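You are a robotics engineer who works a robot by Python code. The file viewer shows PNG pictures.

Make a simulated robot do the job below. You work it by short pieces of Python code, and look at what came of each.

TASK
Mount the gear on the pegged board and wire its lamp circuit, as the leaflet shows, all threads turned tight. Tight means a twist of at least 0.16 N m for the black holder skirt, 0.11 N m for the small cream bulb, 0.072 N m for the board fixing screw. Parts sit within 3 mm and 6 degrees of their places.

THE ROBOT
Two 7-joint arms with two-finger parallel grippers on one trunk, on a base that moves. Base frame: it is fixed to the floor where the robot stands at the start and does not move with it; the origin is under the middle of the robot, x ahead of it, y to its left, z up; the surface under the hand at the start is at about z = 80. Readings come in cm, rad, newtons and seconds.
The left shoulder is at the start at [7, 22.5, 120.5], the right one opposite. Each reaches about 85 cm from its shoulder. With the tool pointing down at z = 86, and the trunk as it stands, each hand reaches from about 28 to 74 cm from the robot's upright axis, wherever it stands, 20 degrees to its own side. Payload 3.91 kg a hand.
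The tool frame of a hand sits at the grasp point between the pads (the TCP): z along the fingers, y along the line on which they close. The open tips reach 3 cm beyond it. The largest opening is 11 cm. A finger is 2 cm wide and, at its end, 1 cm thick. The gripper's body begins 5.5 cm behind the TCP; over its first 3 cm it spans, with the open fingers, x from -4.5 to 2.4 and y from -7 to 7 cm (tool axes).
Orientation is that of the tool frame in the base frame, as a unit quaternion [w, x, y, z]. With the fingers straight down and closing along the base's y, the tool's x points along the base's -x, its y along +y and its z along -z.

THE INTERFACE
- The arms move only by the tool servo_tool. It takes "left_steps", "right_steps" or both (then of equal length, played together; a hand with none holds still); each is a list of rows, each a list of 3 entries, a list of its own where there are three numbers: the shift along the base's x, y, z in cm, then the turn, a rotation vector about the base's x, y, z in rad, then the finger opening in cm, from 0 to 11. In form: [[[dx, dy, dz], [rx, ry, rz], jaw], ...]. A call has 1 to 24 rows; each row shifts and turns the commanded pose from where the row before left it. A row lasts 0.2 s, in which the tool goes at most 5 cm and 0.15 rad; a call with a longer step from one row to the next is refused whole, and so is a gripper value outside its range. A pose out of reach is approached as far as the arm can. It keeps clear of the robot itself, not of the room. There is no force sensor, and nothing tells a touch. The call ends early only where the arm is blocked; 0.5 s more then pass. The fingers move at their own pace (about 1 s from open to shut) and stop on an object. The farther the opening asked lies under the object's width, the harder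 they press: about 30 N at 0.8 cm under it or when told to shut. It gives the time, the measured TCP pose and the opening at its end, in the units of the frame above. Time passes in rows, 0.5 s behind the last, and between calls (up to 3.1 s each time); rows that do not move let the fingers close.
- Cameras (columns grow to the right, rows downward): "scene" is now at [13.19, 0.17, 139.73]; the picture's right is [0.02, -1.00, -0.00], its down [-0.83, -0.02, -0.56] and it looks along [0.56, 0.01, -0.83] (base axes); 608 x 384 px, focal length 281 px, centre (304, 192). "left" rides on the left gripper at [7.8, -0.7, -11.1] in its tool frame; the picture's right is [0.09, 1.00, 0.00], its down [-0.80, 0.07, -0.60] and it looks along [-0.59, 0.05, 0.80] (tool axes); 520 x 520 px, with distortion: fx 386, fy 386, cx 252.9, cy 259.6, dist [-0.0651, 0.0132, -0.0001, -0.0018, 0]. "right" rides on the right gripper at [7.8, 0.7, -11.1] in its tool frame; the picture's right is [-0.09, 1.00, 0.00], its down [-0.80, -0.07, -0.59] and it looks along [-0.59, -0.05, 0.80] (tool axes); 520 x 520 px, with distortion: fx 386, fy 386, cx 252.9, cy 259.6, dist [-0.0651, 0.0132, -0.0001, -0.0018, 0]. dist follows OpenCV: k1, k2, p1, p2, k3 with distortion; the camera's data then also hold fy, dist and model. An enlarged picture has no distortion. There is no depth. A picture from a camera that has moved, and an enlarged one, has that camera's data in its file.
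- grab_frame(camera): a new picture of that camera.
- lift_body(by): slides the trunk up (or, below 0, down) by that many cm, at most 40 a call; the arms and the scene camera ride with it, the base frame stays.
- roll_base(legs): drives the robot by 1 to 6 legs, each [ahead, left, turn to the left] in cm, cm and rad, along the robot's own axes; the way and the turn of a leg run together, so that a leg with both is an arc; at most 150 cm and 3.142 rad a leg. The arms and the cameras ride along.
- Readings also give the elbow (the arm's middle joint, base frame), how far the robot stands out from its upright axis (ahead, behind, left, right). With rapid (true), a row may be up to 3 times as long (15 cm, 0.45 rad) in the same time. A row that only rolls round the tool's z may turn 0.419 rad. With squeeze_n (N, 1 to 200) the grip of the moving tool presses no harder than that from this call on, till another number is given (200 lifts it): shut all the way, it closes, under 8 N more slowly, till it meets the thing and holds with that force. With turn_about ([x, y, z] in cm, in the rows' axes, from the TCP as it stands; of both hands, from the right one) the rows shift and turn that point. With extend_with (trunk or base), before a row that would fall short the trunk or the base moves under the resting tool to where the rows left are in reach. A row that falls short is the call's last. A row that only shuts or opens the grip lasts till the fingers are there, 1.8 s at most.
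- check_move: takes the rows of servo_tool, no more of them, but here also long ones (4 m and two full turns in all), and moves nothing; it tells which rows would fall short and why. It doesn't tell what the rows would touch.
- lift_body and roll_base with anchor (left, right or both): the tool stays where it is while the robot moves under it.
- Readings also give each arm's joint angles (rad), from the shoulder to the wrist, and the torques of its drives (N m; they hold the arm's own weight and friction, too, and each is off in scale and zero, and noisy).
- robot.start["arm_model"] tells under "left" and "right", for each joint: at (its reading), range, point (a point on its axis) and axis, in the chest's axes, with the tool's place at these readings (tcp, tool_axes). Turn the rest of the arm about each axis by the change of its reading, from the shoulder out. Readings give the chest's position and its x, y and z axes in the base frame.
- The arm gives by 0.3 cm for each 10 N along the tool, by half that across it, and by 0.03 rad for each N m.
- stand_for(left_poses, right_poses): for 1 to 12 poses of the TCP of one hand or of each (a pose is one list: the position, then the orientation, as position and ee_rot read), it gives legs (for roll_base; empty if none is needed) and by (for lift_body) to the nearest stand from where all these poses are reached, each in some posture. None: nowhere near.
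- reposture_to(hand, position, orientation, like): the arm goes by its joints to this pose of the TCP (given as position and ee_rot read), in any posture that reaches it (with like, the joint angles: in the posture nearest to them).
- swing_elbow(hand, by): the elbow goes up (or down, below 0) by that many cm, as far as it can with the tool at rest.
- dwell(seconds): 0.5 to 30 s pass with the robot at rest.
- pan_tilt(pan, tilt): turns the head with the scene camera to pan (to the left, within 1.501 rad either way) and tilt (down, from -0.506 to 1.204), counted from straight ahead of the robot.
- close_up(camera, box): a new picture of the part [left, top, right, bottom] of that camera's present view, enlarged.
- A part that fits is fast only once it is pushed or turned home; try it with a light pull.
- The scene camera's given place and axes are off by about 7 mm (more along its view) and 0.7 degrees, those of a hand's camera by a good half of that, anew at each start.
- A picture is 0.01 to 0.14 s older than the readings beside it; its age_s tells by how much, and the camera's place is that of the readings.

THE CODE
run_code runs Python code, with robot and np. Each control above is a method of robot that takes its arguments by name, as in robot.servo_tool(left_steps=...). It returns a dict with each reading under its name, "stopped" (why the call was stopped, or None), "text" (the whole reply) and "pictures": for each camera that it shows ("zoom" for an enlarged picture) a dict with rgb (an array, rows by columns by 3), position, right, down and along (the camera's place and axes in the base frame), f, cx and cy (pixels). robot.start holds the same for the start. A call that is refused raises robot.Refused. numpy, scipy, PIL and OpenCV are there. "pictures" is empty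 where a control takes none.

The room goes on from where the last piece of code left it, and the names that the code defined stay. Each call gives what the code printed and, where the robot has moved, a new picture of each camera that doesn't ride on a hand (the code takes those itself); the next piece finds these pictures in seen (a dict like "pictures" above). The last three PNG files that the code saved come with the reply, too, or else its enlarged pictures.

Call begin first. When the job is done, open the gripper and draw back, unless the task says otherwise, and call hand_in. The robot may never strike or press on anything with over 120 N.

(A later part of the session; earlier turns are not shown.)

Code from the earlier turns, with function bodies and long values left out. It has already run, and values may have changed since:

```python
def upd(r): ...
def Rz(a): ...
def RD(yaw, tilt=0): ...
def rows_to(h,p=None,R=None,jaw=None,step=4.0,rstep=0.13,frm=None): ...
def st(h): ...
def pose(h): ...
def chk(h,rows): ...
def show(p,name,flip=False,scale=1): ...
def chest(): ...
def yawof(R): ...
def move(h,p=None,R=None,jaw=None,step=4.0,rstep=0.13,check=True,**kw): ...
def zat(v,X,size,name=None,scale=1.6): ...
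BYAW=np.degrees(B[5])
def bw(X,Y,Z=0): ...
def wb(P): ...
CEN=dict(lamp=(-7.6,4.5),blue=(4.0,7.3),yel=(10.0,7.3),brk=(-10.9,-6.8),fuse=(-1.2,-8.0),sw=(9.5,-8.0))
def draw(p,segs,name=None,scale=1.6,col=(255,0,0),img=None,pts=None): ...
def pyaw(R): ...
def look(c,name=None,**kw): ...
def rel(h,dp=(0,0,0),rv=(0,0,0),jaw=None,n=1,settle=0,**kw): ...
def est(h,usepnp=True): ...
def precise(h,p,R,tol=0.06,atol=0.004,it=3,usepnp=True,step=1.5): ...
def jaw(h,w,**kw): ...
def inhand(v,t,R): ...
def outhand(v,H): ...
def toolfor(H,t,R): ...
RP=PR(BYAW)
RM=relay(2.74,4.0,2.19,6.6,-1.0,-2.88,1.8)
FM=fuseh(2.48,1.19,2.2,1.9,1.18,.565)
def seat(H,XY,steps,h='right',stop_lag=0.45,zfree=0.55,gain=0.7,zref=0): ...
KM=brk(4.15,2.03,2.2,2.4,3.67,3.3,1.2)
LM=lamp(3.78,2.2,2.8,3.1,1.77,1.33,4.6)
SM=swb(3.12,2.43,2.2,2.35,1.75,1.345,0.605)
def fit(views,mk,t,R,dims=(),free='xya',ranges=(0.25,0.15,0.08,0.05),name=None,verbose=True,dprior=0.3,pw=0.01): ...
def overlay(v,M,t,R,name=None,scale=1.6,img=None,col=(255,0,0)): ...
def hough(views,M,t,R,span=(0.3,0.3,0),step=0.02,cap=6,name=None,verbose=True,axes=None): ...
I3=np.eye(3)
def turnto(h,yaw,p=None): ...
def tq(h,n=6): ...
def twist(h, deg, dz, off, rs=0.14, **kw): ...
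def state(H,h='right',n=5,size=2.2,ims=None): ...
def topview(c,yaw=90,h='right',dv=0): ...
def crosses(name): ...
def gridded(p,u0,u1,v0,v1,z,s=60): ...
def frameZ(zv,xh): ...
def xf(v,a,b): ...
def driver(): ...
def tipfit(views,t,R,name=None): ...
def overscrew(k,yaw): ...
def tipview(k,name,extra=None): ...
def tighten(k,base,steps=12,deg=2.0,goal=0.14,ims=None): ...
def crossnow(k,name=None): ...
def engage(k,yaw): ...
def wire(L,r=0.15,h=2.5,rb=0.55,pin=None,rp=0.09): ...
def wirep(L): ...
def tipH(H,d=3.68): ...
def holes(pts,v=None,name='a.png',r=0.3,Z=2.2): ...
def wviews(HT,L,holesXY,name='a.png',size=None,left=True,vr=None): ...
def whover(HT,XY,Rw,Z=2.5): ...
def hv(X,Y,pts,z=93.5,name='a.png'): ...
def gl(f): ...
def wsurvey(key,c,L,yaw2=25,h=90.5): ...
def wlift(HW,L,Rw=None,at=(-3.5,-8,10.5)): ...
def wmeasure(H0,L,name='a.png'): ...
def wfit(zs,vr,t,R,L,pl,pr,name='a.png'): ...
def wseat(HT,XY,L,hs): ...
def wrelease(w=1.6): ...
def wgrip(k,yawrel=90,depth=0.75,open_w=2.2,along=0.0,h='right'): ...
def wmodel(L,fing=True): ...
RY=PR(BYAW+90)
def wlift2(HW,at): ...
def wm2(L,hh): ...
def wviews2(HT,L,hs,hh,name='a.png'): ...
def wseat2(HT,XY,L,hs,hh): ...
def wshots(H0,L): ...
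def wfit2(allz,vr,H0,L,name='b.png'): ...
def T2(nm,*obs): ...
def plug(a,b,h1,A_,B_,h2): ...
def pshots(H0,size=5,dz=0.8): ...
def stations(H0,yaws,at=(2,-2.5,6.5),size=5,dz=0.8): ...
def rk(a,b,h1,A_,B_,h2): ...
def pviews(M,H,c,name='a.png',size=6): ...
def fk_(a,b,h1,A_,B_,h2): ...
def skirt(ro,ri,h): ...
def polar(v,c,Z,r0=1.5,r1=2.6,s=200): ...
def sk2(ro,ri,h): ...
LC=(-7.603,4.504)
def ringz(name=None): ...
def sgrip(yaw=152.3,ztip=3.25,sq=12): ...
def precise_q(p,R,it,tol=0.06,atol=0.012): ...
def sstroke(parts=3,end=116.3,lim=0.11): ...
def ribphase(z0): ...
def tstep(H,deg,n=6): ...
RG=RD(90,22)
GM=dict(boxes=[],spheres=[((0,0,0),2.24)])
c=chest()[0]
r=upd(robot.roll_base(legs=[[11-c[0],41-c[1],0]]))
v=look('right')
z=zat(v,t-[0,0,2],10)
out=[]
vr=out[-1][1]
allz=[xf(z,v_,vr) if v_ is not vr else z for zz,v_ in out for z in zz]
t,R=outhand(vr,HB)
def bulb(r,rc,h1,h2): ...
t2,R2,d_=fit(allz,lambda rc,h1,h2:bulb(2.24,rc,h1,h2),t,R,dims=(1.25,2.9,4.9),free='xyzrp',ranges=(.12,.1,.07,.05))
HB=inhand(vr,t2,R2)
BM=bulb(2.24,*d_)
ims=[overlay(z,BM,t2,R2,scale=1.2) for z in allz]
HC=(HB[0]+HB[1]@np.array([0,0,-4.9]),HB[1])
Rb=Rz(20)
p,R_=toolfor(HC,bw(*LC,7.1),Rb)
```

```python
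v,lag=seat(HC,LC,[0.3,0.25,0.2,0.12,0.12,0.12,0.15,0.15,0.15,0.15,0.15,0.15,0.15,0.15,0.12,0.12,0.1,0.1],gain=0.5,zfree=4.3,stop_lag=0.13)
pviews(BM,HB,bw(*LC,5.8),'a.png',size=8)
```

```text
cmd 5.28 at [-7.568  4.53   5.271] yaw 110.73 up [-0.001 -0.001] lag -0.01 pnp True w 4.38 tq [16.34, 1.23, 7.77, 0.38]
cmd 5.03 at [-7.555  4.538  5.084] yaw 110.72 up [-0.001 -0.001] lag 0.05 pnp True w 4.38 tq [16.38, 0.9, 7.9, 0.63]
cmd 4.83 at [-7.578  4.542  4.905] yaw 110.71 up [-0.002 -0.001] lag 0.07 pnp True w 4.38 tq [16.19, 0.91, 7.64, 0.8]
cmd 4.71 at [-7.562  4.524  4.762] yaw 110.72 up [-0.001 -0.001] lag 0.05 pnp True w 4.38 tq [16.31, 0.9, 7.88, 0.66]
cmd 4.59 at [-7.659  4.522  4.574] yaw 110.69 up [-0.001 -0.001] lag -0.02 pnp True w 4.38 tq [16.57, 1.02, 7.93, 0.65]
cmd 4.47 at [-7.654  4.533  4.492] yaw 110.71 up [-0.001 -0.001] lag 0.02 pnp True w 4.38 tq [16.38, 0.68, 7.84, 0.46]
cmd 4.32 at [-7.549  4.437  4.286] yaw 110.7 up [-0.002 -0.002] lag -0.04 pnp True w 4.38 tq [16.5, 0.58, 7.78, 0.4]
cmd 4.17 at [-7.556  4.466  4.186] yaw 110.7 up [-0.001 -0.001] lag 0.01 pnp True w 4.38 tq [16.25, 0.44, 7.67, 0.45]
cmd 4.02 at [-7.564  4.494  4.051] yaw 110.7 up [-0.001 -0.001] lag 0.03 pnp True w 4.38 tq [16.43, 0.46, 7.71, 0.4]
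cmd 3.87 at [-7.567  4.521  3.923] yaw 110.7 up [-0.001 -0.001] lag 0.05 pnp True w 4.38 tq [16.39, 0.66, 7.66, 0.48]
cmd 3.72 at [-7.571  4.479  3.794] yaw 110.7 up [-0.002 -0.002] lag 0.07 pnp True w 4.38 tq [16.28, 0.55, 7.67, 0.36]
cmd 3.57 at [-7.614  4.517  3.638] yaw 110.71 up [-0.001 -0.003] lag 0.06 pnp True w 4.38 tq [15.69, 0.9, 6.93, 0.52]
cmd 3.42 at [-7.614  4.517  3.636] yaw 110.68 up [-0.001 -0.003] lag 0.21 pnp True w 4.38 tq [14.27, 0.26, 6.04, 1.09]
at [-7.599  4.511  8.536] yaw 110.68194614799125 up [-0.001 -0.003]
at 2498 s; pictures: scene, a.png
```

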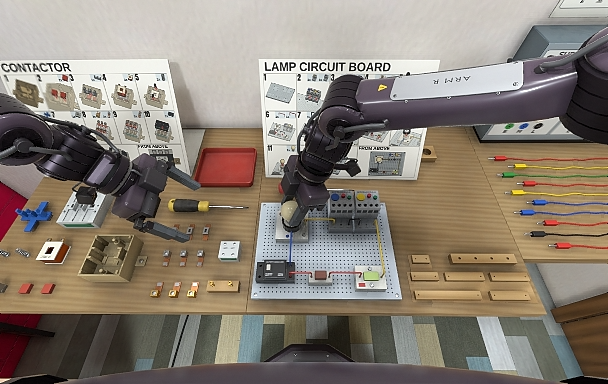

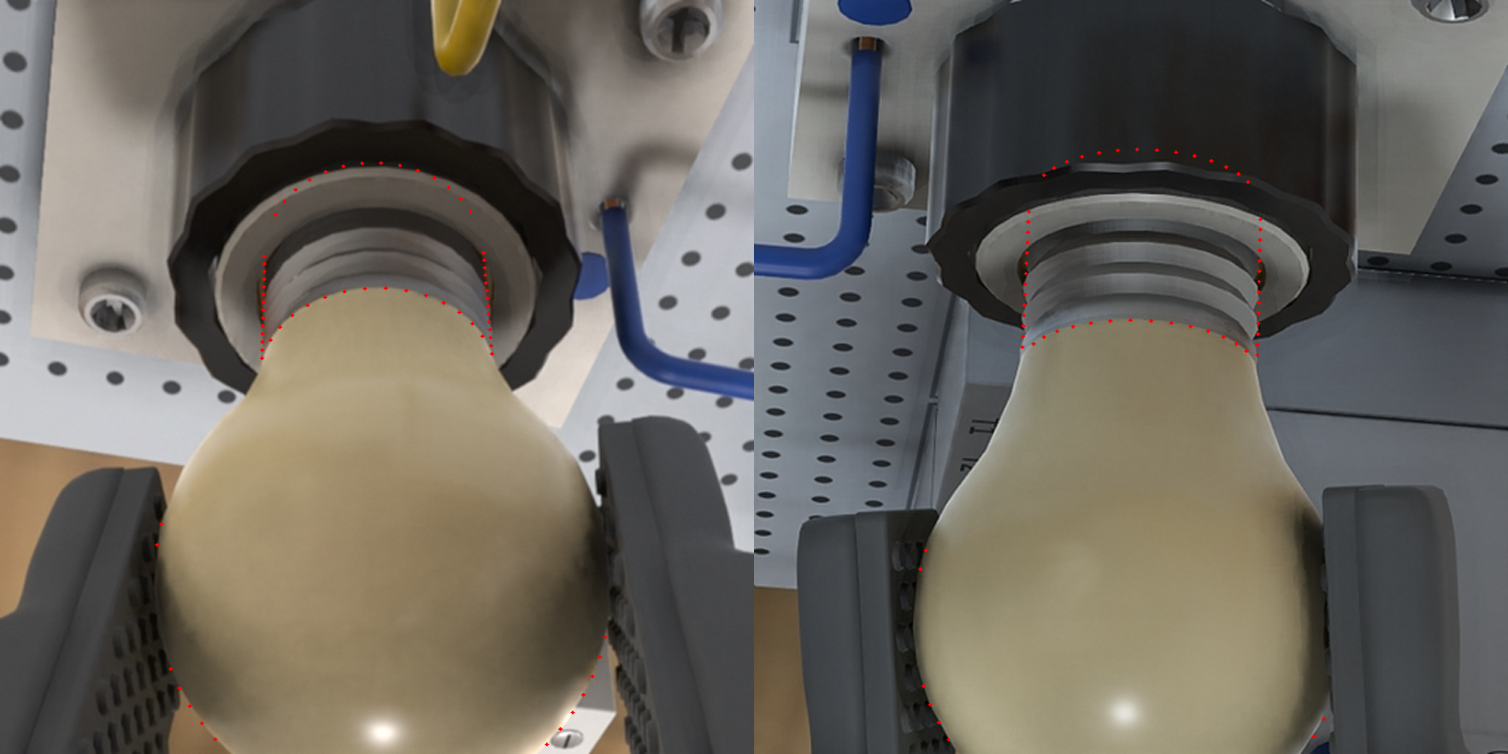

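```python
print(chk('right',rows_to('right',*toolfor(HB,bw(*LC,8.45),Rz(-30)),None,60,0.15)))
rel('right',[0,0,0.04])
for i in range(2):
    r=twist('right',-25,0.02,HB[0],rs=0.1); print('now',r['right_joint torques'][6],r['stopped']); state(HB,n=1)
pviews(BM,HB,bw(*LC,5.8),'a.png',size=8)
```

```text
every row is in reach
now -0.07 None
yaw 85.0 at [-7.605  4.51   8.506] pnp True w 4.38 tq [14.36  6.78  0.  ] q7 1.421
now 0.02 None
yaw 60.2 at [-7.604  4.506  8.479] pnp True w 4.38 tq [13.7   6.87 -0.05] q7 1.869
at [-7.604  4.506  8.479] yaw 60.720327290705676 up [-0.006  0.003]
at 2502 s; pictures: scene, a.png
```

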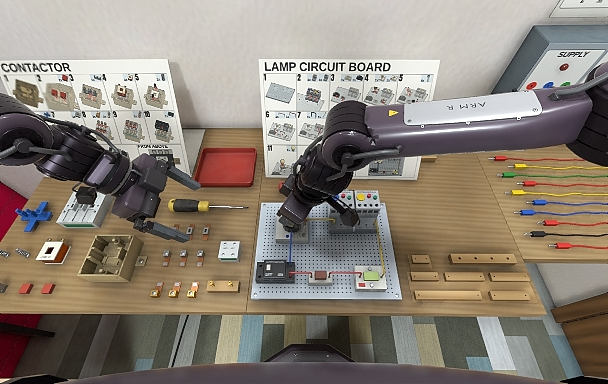

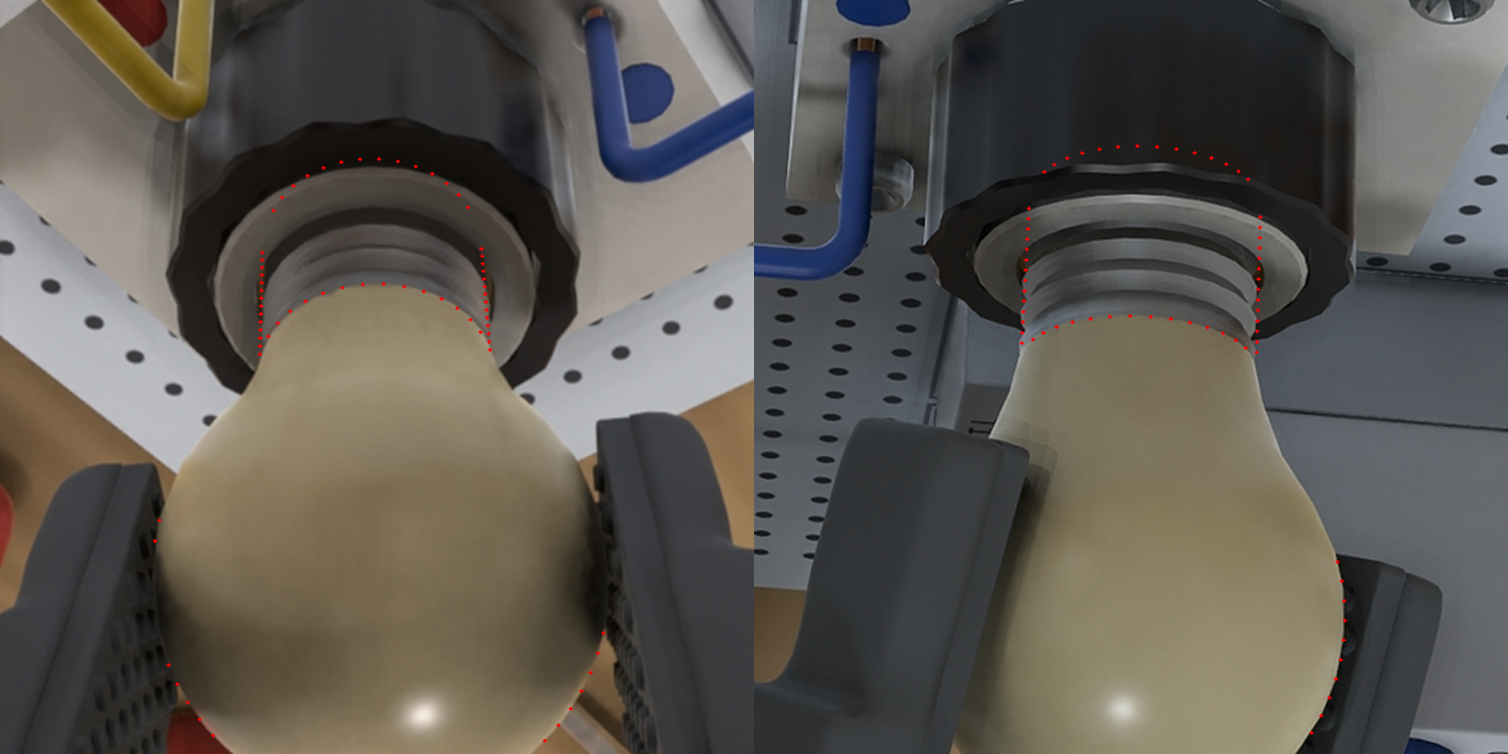

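```python
rel('right',[0,0,0.1]); jaw('right',5.8)
p,R_=pose('right'); move('right',p-R_[:,2]*6.5,None,step=1.5)
BZ={'z':8.479,'deg':50}
def bulbz(name=None):
    vl=look('left',verbose=False); c=bw(*LC,BZ['z']); z=zat(vl,c-[0,0,1.5],9); M=dict(boxes=[],spheres=[((0,0,0),2.24)],arcs=[((0,0,-2.855),1.255,1)],nc=48)
    t_=hough([z],M,c,I3,span=(0,0,0.3),step=0.02,verbose=False); t_,_,_=fit([z],lambda:M,t_,I3,free='z',ranges=(.08,.06),verbose=False,name=name)
    return wb(t_)[2]
print(bulbz('b.png'))
move('right',bw(*LC,15.5),RD(60),step=2)
turnto('right',330,bw(*LC,15.5)); st('right')
```

```text
width 5.75
8.474853085502614
right t 2515.8 p [55.68 44.88 96.76] z [-0.004 -0.001 -1.   ] yaw -30.0 w 5.75 q [ 2.13 -0.11 -2.32  1.65 -0.72  0.5  -2.43] tq [14.76, 5.19, 4.36, -2.71, 0.21, 0.03, 0.03]
at 2516 s; pictures: scene, b.png
```

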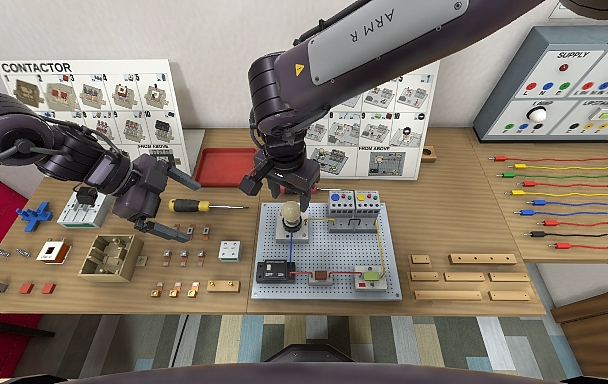

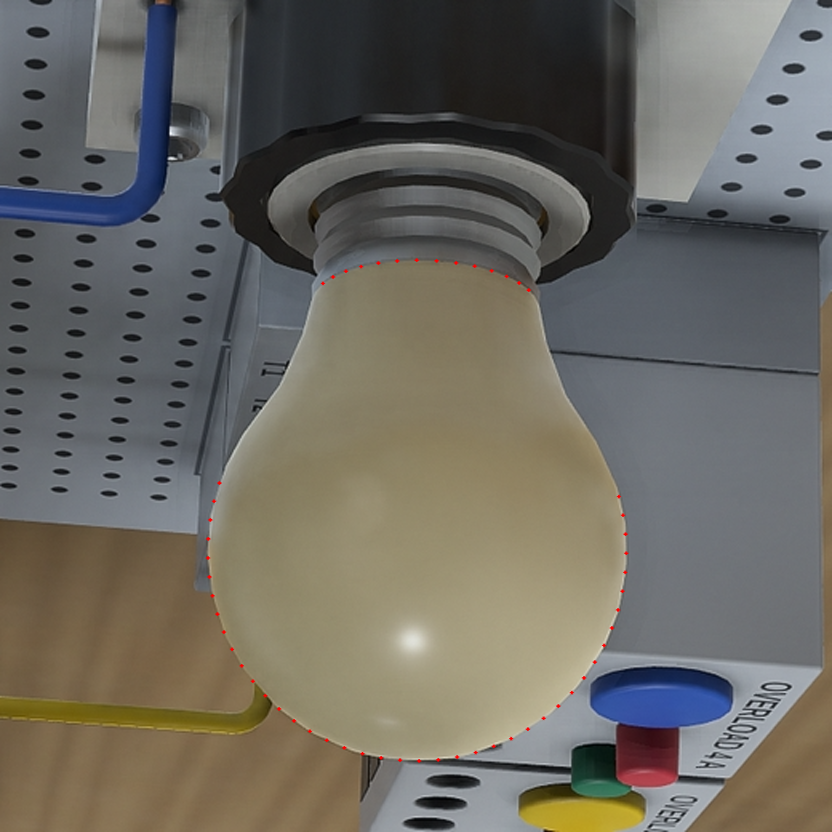

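```python
def bgrip(yaw=330,sq=9):
    P=bw(*LC,BZ['z']+1.8)
    precise('right',P+[0,0,3.6],RD(yaw),it=1,step=1)
    v=precise('right',P,RD(yaw),it=3,tol=0.06,atol=0.007,step=1)
    jaw('right',5.0); jaw('right',0,squeeze_n=7); upd(robot.dwell(seconds=0.5)); jaw('right',0,squeeze_n=sq)
    v=est('right'); H=inhand(v,bw(*LC,BZ['z']),I3); print('in tool',H[0],v['pnp']); return H
def bturn(H,n,deg=20,lim=0.1,pitch=0.36):
    for i in range(n):
        r=twist('right',-deg,pitch*deg/360,H[0]*[1,1,0]); q0=r['right_joint torques'][6]; BZ['deg']+=deg; assert not r['stopped']
        v=est('right'); b=wb(outhand(v,H)[0]); q1=None
        if q0>lim-0.02: q1=round(tq('right',4)[6],3)
        print('yaw',round(yawof(v['tR'])%360,1),'total',BZ['deg'],'at',b,'pnp',v['pnp'],'now',q0,'rest',q1,'w',r['right_grip_width'],'tq0',r['right_joint torques'][0])
        if q1 is not None and (q1+q0)/2>lim: return True
    return False
H=bgrip(); done=bturn(H,15); BZ['z']=wb(outhand(est('right'),H)[0])[2]; print(BZ,bulbz('b.png'))
```

```text
right precise err [-0.031 -0.069 -0.052] [-0.007  0.002  0.005] pnp True it 1
right precise err [-0.043  0.021 -0.02 ] [-0.005  0.     0.005] pnp True it 3
width 4.93
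width 4.37
width 4.37
in tool [ 0.087 -0.018  1.82 ] True
yaw 309.7 total 70 at [-7.61   4.496  8.463] pnp True now 0.02 rest None w 4.37 tq0 16.16
yaw 289.6 total 90 at [-7.617  4.499  8.44 ] pnp True now 0.04 rest None w 4.37 tq0 16.46
yaw 269.6 total 110 at [-7.621  4.501  8.435] pnp True now 0.02 rest None w 4.37 tq0 15.78
yaw 249.8 total 130 at [-7.625  4.502  8.418] pnp True now -0.01 rest None w 4.37 tq0 15.21
yaw 229.7 total 150 at [-7.622  4.518  8.386] pnp True now 0.0 rest None w 4.37 tq0 15.57
yaw 209.6 total 170 at [-7.621  4.503  8.364] pnp True now 0.02 rest None w 4.37 tq0 14.52
yaw 189.8 total 190 at [-7.624  4.512  8.337] pnp True now -0.09 rest None w 4.37 tq0 14.41
yaw 169.7 total 210 at [-7.616  4.511  8.317] pnp True now -0.04 rest None w 4.37 tq0 14.35
yaw 149.9 total 230 at [-7.614  4.501  8.268] pnp True now 0.05 rest None w 4.37 tq0 15.37
yaw 129.7 total 250 at [-7.619  4.512  8.222] pnp True now 0.01 rest None w 4.37 tq0 16.07
yaw 109.6 total 270 at [-7.617  4.508  8.191] pnp True now 0.02 rest None w 4.37 tq0 15.22
yaw 89.7 total 290 at [-7.612  4.51   8.168] pnp True now 0.02 rest None w 4.37 tq0 14.39
yaw 69.6 total 310 at [-7.611  4.511  8.141] pnp True now 0.05 rest None w 4.37 tq0 13.76
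yaw 49.7 total 330 at [-7.607  4.517  8.115] pnp True now 0.02 rest None w 4.37 tq0 14.88
yaw 29.5 total 350 at [-7.598  4.528  8.085] pnp True now 0.01 rest None w 4.37 tq0 15.09
{'z': np.float64(8.085104172047464), 'deg': 350} 8.178647882533893
at 2537 s; pictures: scene, b.png
```

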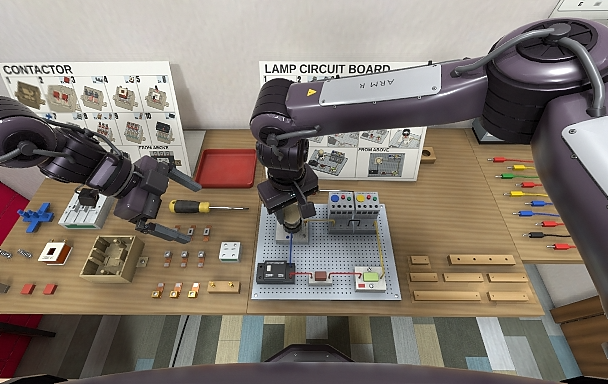

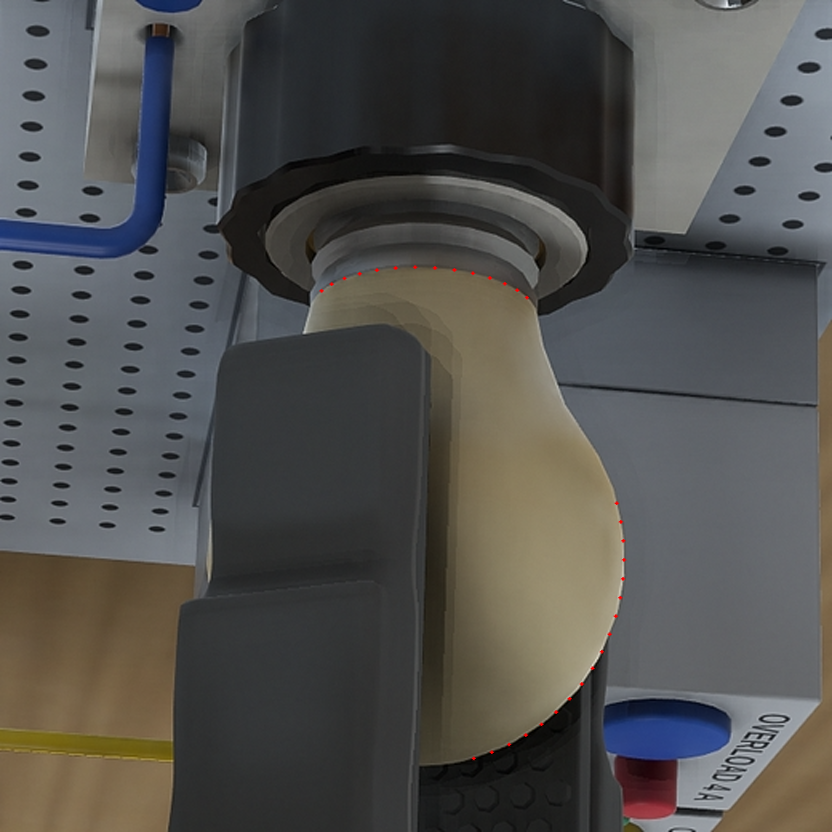

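```python
def bback():
    jaw('right',6.0); BZ['z']=bulbz(); print('bulb',BZ)
    P=bw(*LC,BZ['z']+1.8); turnto('right',330,P)
    v=precise('right',P,RD(330),it=3,tol=0.06,atol=0.007,step=1)
    jaw('right',5.0); jaw('right',0,squeeze_n=7); upd(robot.dwell(seconds=0.5)); jaw('right',0,squeeze_n=10)
    v=est('right'); H=inhand(v,bw(*LC,BZ['z']),I3); print('in tool',H[0],v['pnp']); return H
H=bback(); done=bturn(H,15,pitch=0.33); BZ['z']=wb(outhand(est('right'),H)[0])[2]; print(done,BZ,bulbz('b.png'))
```

```text
width 6.0
bulb {'z': np.float64(8.176362206214334), 'deg': 350}
right precise err [ 0.03  -0.051  0.01 ] [ 0.004  0.001 -0.001] pnp True it 2
width 5.11
width 4.41
width 4.4
in tool [-0.026 -0.008  1.767] True
yaw 310.0 total 370 at [-7.616  4.506  8.159] pnp True now 0.03 rest None w 4.4 tq0 16.46
yaw 289.8 total 390 at [-7.616  4.506  8.134] pnp True now 0.03 rest None w 4.4 tq0 14.87
yaw 269.6 total 410 at [-7.623  4.507  8.116] pnp True now 0.01 rest None w 4.4 tq0 15.02
yaw 249.8 total 430 at [-7.628  4.503  8.088] pnp True now 0.03 rest None w 4.4 tq0 14.25
yaw 230.0 total 450 at [-7.622  4.509  8.06 ] pnp True now 0.01 rest None w 4.4 tq0 14.43
yaw 209.9 total 470 at [-7.612  4.511  8.032] pnp True now 0.02 rest None w 4.4 tq0 14.01
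yaw 189.8 total 490 at [-7.613  4.491  7.945] pnp True now 0.02 rest None w 4.4 tq0 14.33
yaw 169.9 total 510 at [-7.622  4.489  7.928] pnp True now 0.03 rest None w 4.4 tq0 14.92
yaw 149.7 total 530 at [-7.631  4.488  7.906] pnp True now 0.01 rest None w 4.4 tq0 15.45
yaw 129.7 total 550 at [-7.635  4.493  7.881] pnp True now 0.06 rest None w 4.4 tq0 15.2
yaw 109.6 total 570 at [-7.642  4.502  7.855] pnp True now 0.04 rest None w 4.4 tq0 14.63
yaw 89.6 total 590 at [-7.643  4.508  7.824] pnp True now 0.04 rest None w 4.4 tq0 15.19
yaw 69.5 total 610 at [-7.649  4.523  7.79 ] pnp True now 0.06 rest None w 4.4 tq0 14.99
yaw 49.5 total 630 at [-7.645  4.538  7.765] pnp True now -0.04 rest None w 4.4 tq0 15.72
yaw 29.6 total 650 at [-7.636  4.544  7.742] pnp True now -0.02 rest None w 4.4 tq0 15.07
False {'z': np.float64(7.741939534759012), 'deg': 650} 7.876558646352222
at 2569 s; pictures: scene, b.png
```

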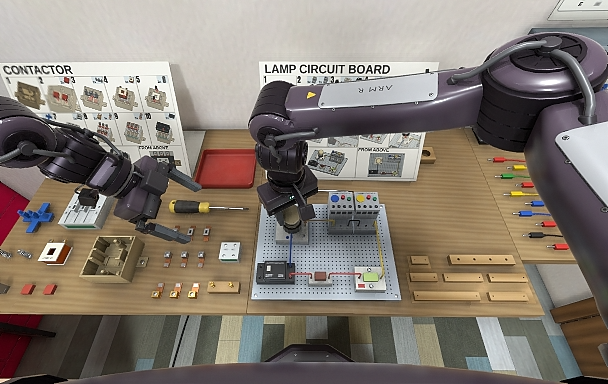

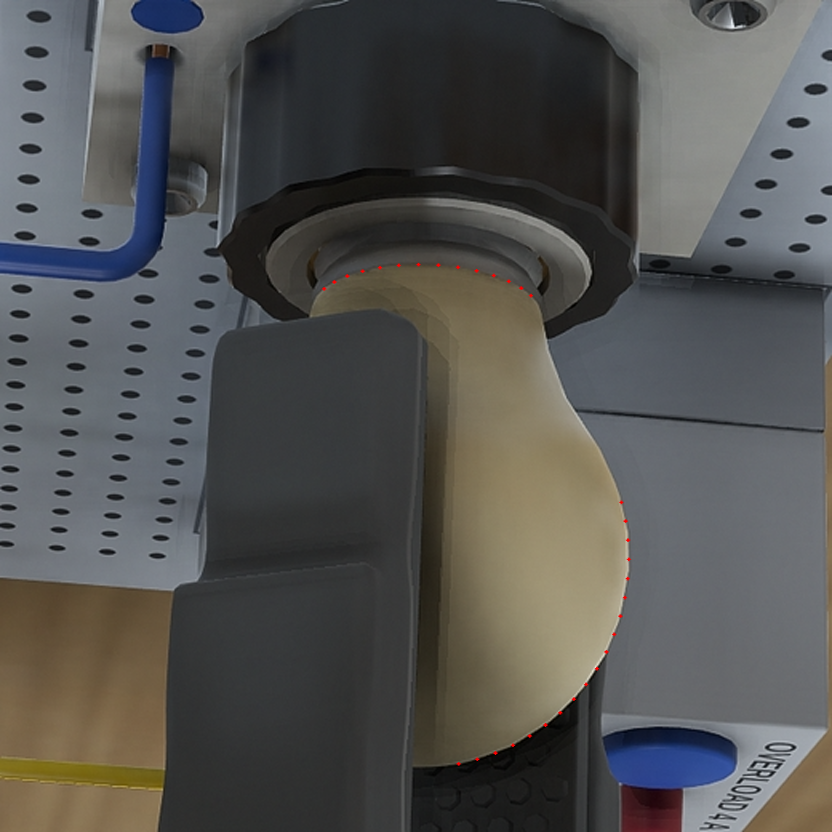

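```python
H=bback(); done=bturn(H,20,deg=15,pitch=0.3); BZ['z']=wb(outhand(est('right'),H)[0])[2]; print(done,BZ,bulbz('b.png'))
```

```text
width 5.98
bulb {'z': np.float64(7.87723803599961), 'deg': 650}
right precise err [-0.049 -0.033 -0.092] [ 0.001  0.003 -0.001] pnp True it 3
width 5.2
width 4.38
width 4.37
in tool [ 0.05  -0.018  1.869] True
yaw 315.1 total 665 at [-7.607  4.502  7.86 ] pnp True now 0.05 rest None w 4.37 tq0 14.8
yaw 300.0 total 680 at [-7.608  4.502  7.844] pnp True now 0.03 rest None w 4.37 tq0 15.11
yaw 284.8 total 695 at [-7.612  4.497  7.829] pnp True now 0.01 rest None w 4.37 tq0 15.04
yaw 269.9 total 710 at [-7.615  4.499  7.813] pnp True now 0.02 rest None w 4.37 tq0 15.12
yaw 254.9 total 725 at [-7.618  4.503  7.801] pnp True now 0.0 rest None w 4.37 tq0 15.64
yaw 239.9 total 740 at [-7.619  4.5    7.784] pnp True now 0.03 rest None w 4.37 tq0 15.38
yaw 224.9 total 755 at [-7.614  4.5    7.759] pnp True now 0.03 rest None w 4.37 tq0 14.73
yaw 210.0 total 770 at [-7.621  4.492  7.742] pnp True now 0.05 rest None w 4.37 tq0 14.06
yaw 194.9 total 785 at [-7.621  4.498  7.727] pnp True now 0.03 rest None w 4.37 tq0 14.95
yaw 179.7 total 800 at [-7.62   4.501  7.708] pnp True now 0.04 rest None w 4.37 tq0 14.85
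yaw 164.7 total 815 at [-7.62   4.495  7.679] pnp True now -0.04 rest None w 4.37 tq0 14.54
yaw 149.9 total 830 at [-7.629  4.502  7.659] pnp True now 0.02 rest None w 4.37 tq0 14.07
yaw 134.8 total 845 at [-7.624  4.499  7.641] pnp True now -0.04 rest None w 4.37 tq0 14.53
yaw 119.8 total 860 at [-7.631  4.507  7.601] pnp True now 0.05 rest None w 4.37 tq0 14.3
yaw 104.7 total 875 at [-7.637  4.499  7.585] pnp True now 0.05 rest None w 4.37 tq0 14.84
yaw 90.3 total 890 at [-7.637  4.508  7.571] pnp True now 0.14 rest 0.108 w 4.37 tq0 14.69
True {'z': np.float64(7.570601301421603), 'deg': 890} 7.6222221064211615
at 2602 s; pictures: scene, b.png
```

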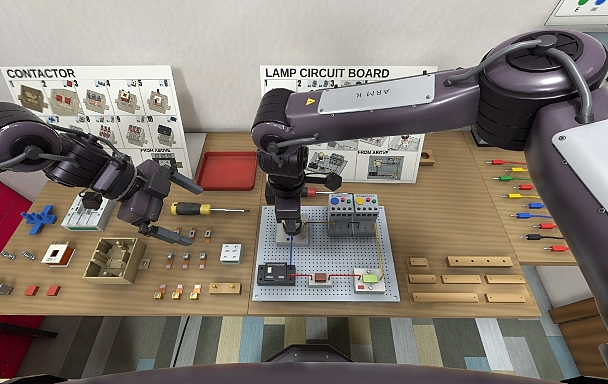

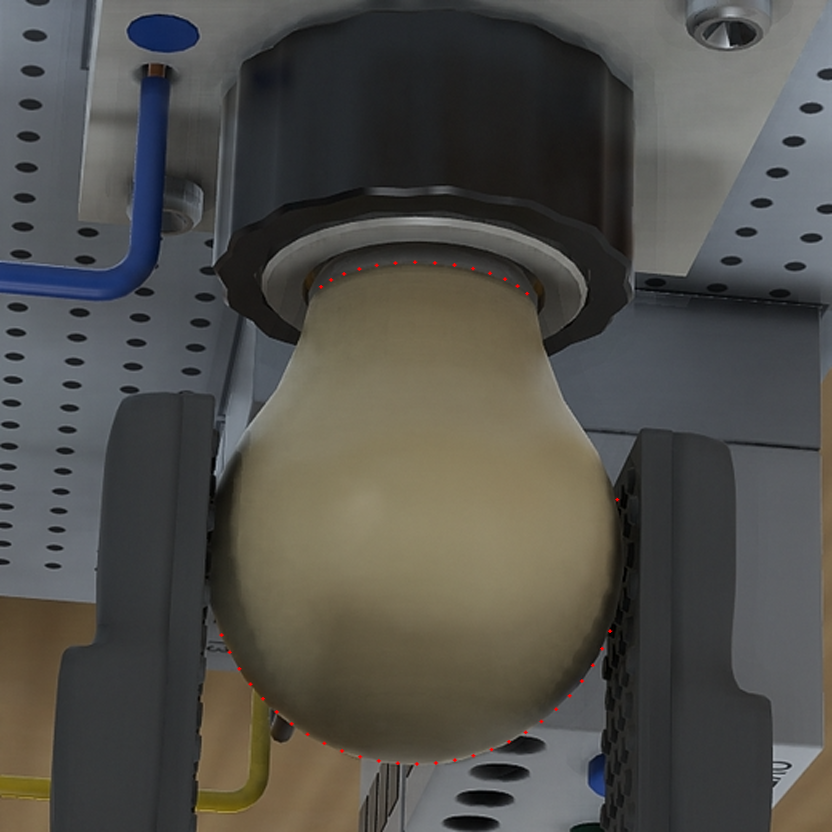

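```python
jaw('right',0,squeeze_n=13)
for i in range(8):
    q0,q1=tstep(H,3.0)
    if q1>0.19 or q0>0.28: break
print(bulbz('b.png'))
```

```text
width 4.36
yaw 87.23 now 0.13 rest 0.14 w 4.36 at [-7.648  4.508  7.575]
yaw 84.12 now 0.2 rest 0.178 w 4.36 at [-7.648  4.512  7.572]
yaw 81.35 now 0.19 rest 0.178 w 4.36 at [-7.648  4.515  7.569]
yaw 78.34 now 0.21 rest 0.178 w 4.36 at [-7.646  4.516  7.566]
yaw 75.34 now 0.27 rest 0.192 w 4.36 at [-7.67   4.527  7.563]
7.592104643544999
at 2621 s; pictures: scene, b.png
```

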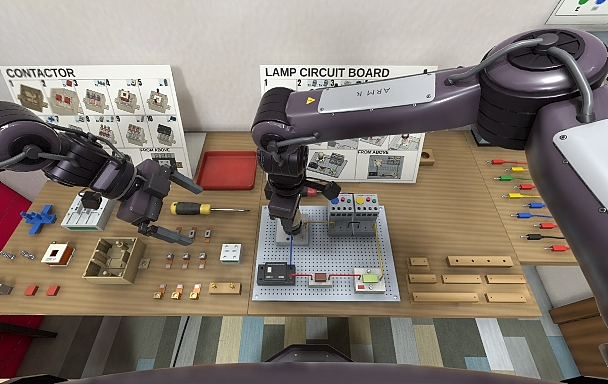

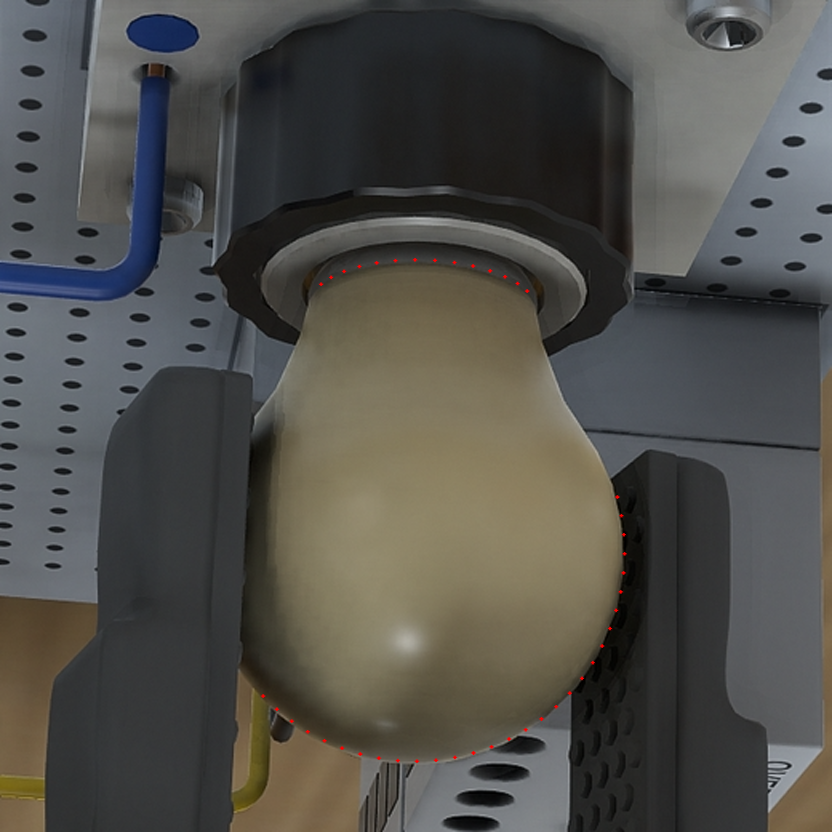

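```python
jaw('right',6.2,squeeze_n=200); rel('right',[0,0,5],n=6); rel('right',[0,0,4],n=2,settle=1)
move('left',[47,70,101],RD(-85,25),jaw=11)
turnto('right',90,[51,35,104]); jaw('right',11); upd(robot.dwell(seconds=0.5))
V1=look('right')
move('right',[51,42,103],RD(90)); upd(robot.dwell(seconds=0.5)); V2=look('right')
turnto('right',180,[50,37,106]); upd(robot.dwell(seconds=0.5)); V3=look('right')
show(draw(V1,[],scale=1.8),'a.png'); show(draw(V2,[],scale=1.8),'b.png'); show(draw(V3,[],scale=1.8),'c.png')
```

```text
width 6.17
width 10.97
pnp n 321 rms 0.09 d [ 0.016 -0.05  -0.009  0.001 -0.001  0.001]
right tool [ 50.973  35.046 104.023] yaw 90.1 z [-0.001  0.003 -1.   ] w 10.97
pnp n 243 rms 0.09 d [-0.009  0.03  -0.006  0.001  0.     0.001]
right tool [ 51.014  42.041 102.919] yaw 90.11 z [-0.003 -0.001 -1.   ] w 10.97
pnp n 330 rms 0.09 d [-0.05  -0.044  0.012  0.    -0.    -0.001]
right tool [ 49.968  36.904 106.188] yaw 179.84 z [-0.009 -0.001 -1.   ] w 10.97
at 2635 s; pictures: scene, a.png, b.png, c.png
```

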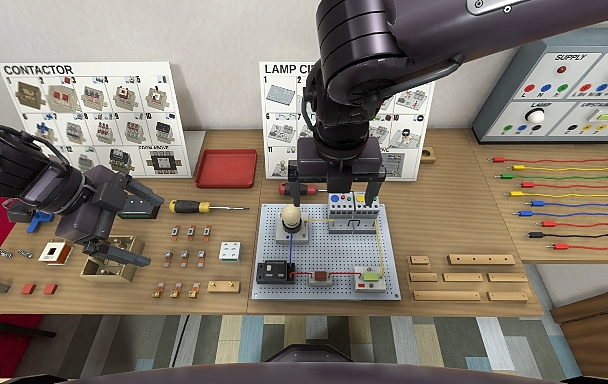

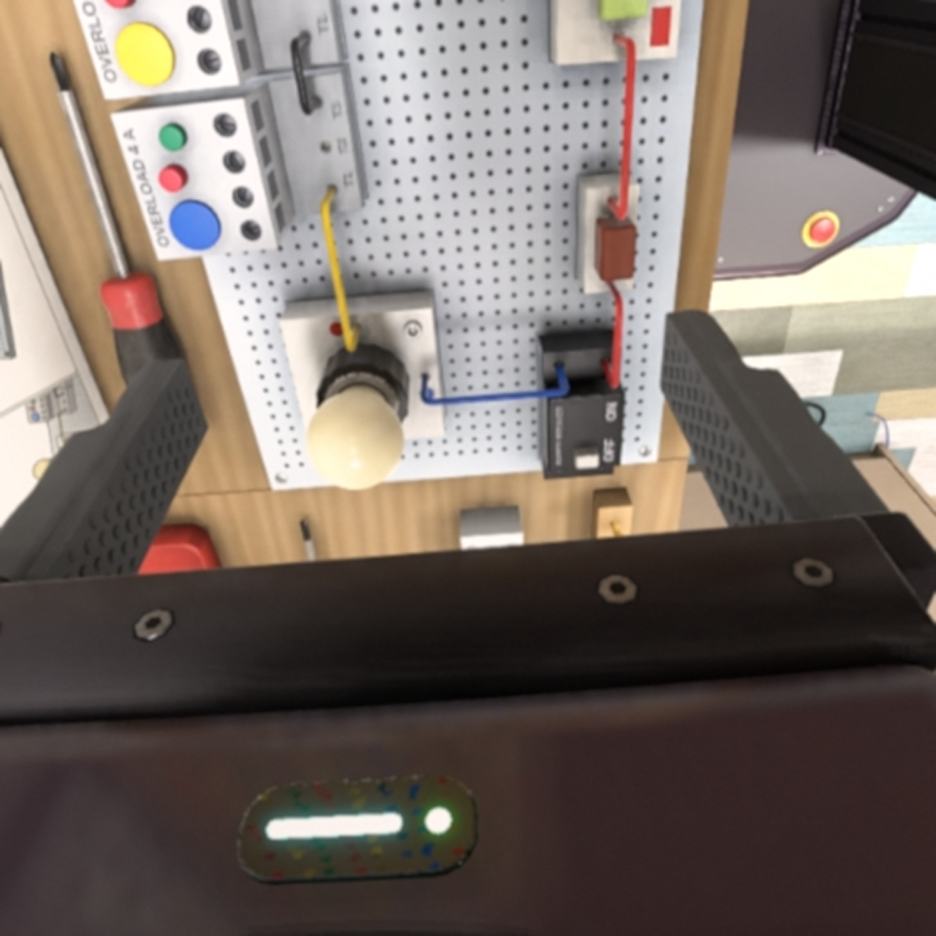

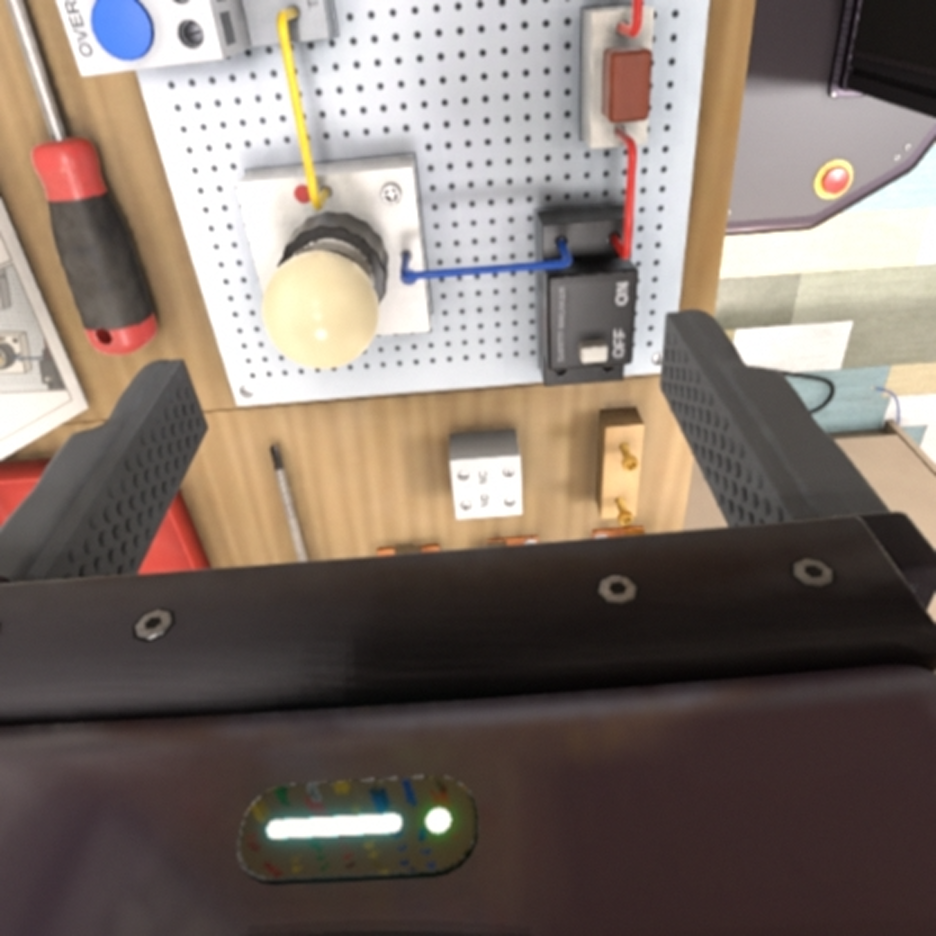

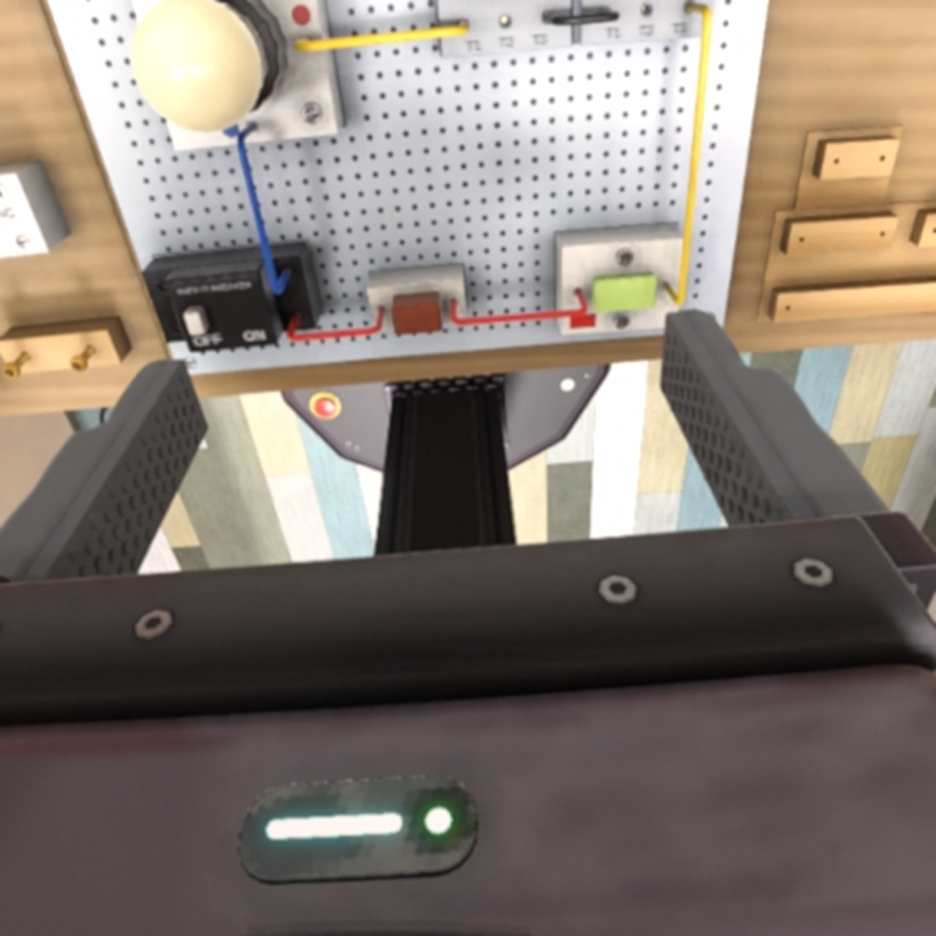

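```python
turnto('right',90,[47,35,103]); move('right',[42,34,100],RD(25,12)); upd(robot.dwell(seconds=0.5)); V4=look('right')
WN={'sred':((-5.35,-8),4.5,RP),'lred':((3.95,-8),6.5,RP),'blk':((7,4.5),2.4,RP),'lyel':((11.8,-1.75),12.5,RY),'blue':((-7.6,-2.1),7.0,RY),'syel':((-1.15,4.5),6.7,RP)}
Z4={k_:zat(V4,bw(*xy,3.8),max(L_+2,7)) for k_,(xy,L_,R_) in WN.items()}
ims=[overlay(Z4[k_],wire(L_,.163),bw(*xy,4.78),R_,scale=1.2,col=(0,255,0)) for k_,(xy,L_,R_) in WN.items()]
show(np.vstack([np.hstack(ims[:3]),np.hstack(ims[3:])]),'a.png')
for k_,(xy,L_,R_) in WN.items():
    t_,R2,_=fit([Z4[k_],V1,V2,V3],lambda:wire(L_,.163),bw(*xy,4.78),R_,free='xyza',ranges=(.12,.08,.06),verbose=False); print(k_,'off',wb(t_)-[*xy,4.78],'yaw',round(pyaw(R2)-pyaw(R_),2))
for k_,M_ in (('blue',RM),('yel',RM),('fuse',FM),('brk',KM),('lamp',LM),('sw',SM)):
    t_,R2,_=fit([V4,V1,V2,V3],lambda:M_,bw(*CEN[k_],0),RP,free='xyza',ranges=(.15,.1,.08),verbose=False); print(k_,'off',wb(t_)-[*CEN[k_],0],'yaw',round(pyaw(R2)-BYAW,2))
show(draw(V4,[],scale=1.8),'b.png')
```

```text
pnp n 363 rms 0.1 d [ 0.058 -0.031  0.025  0.001  0.    -0.001]
right tool [ 42.009  34.05  100.081] yaw 25.08 z [ 0.187  0.088 -0.978] w 10.97
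sred off [ 0.006  0.019 -0.005] yaw 0.14
lred off [-0.023  0.077 -0.025] yaw -0.26
blk off [-0.005  0.     0.001] yaw 0.76
lyel off [-0.041  0.014 -0.021] yaw 0.21
blue off [0.006 0.013 0.004] yaw -0.35
syel off [-0.    -0.002 -0.001] yaw -0.07
blue off [ 0.023 -0.027 -0.033] yaw -0.43
yel off [-0.049 -0.018 -0.018] yaw -0.04
fuse off [-0.009 -0.004 -0.037] yaw 0.23
brk off [-0.027  0.008 -0.089] yaw 0.12
lamp off [-0.013  0.01  -0.068] yaw -1.25
sw off [-0.038  0.007 -0.022] yaw -0.3
at 2641 s; pictures: scene, a.png, b.png
```

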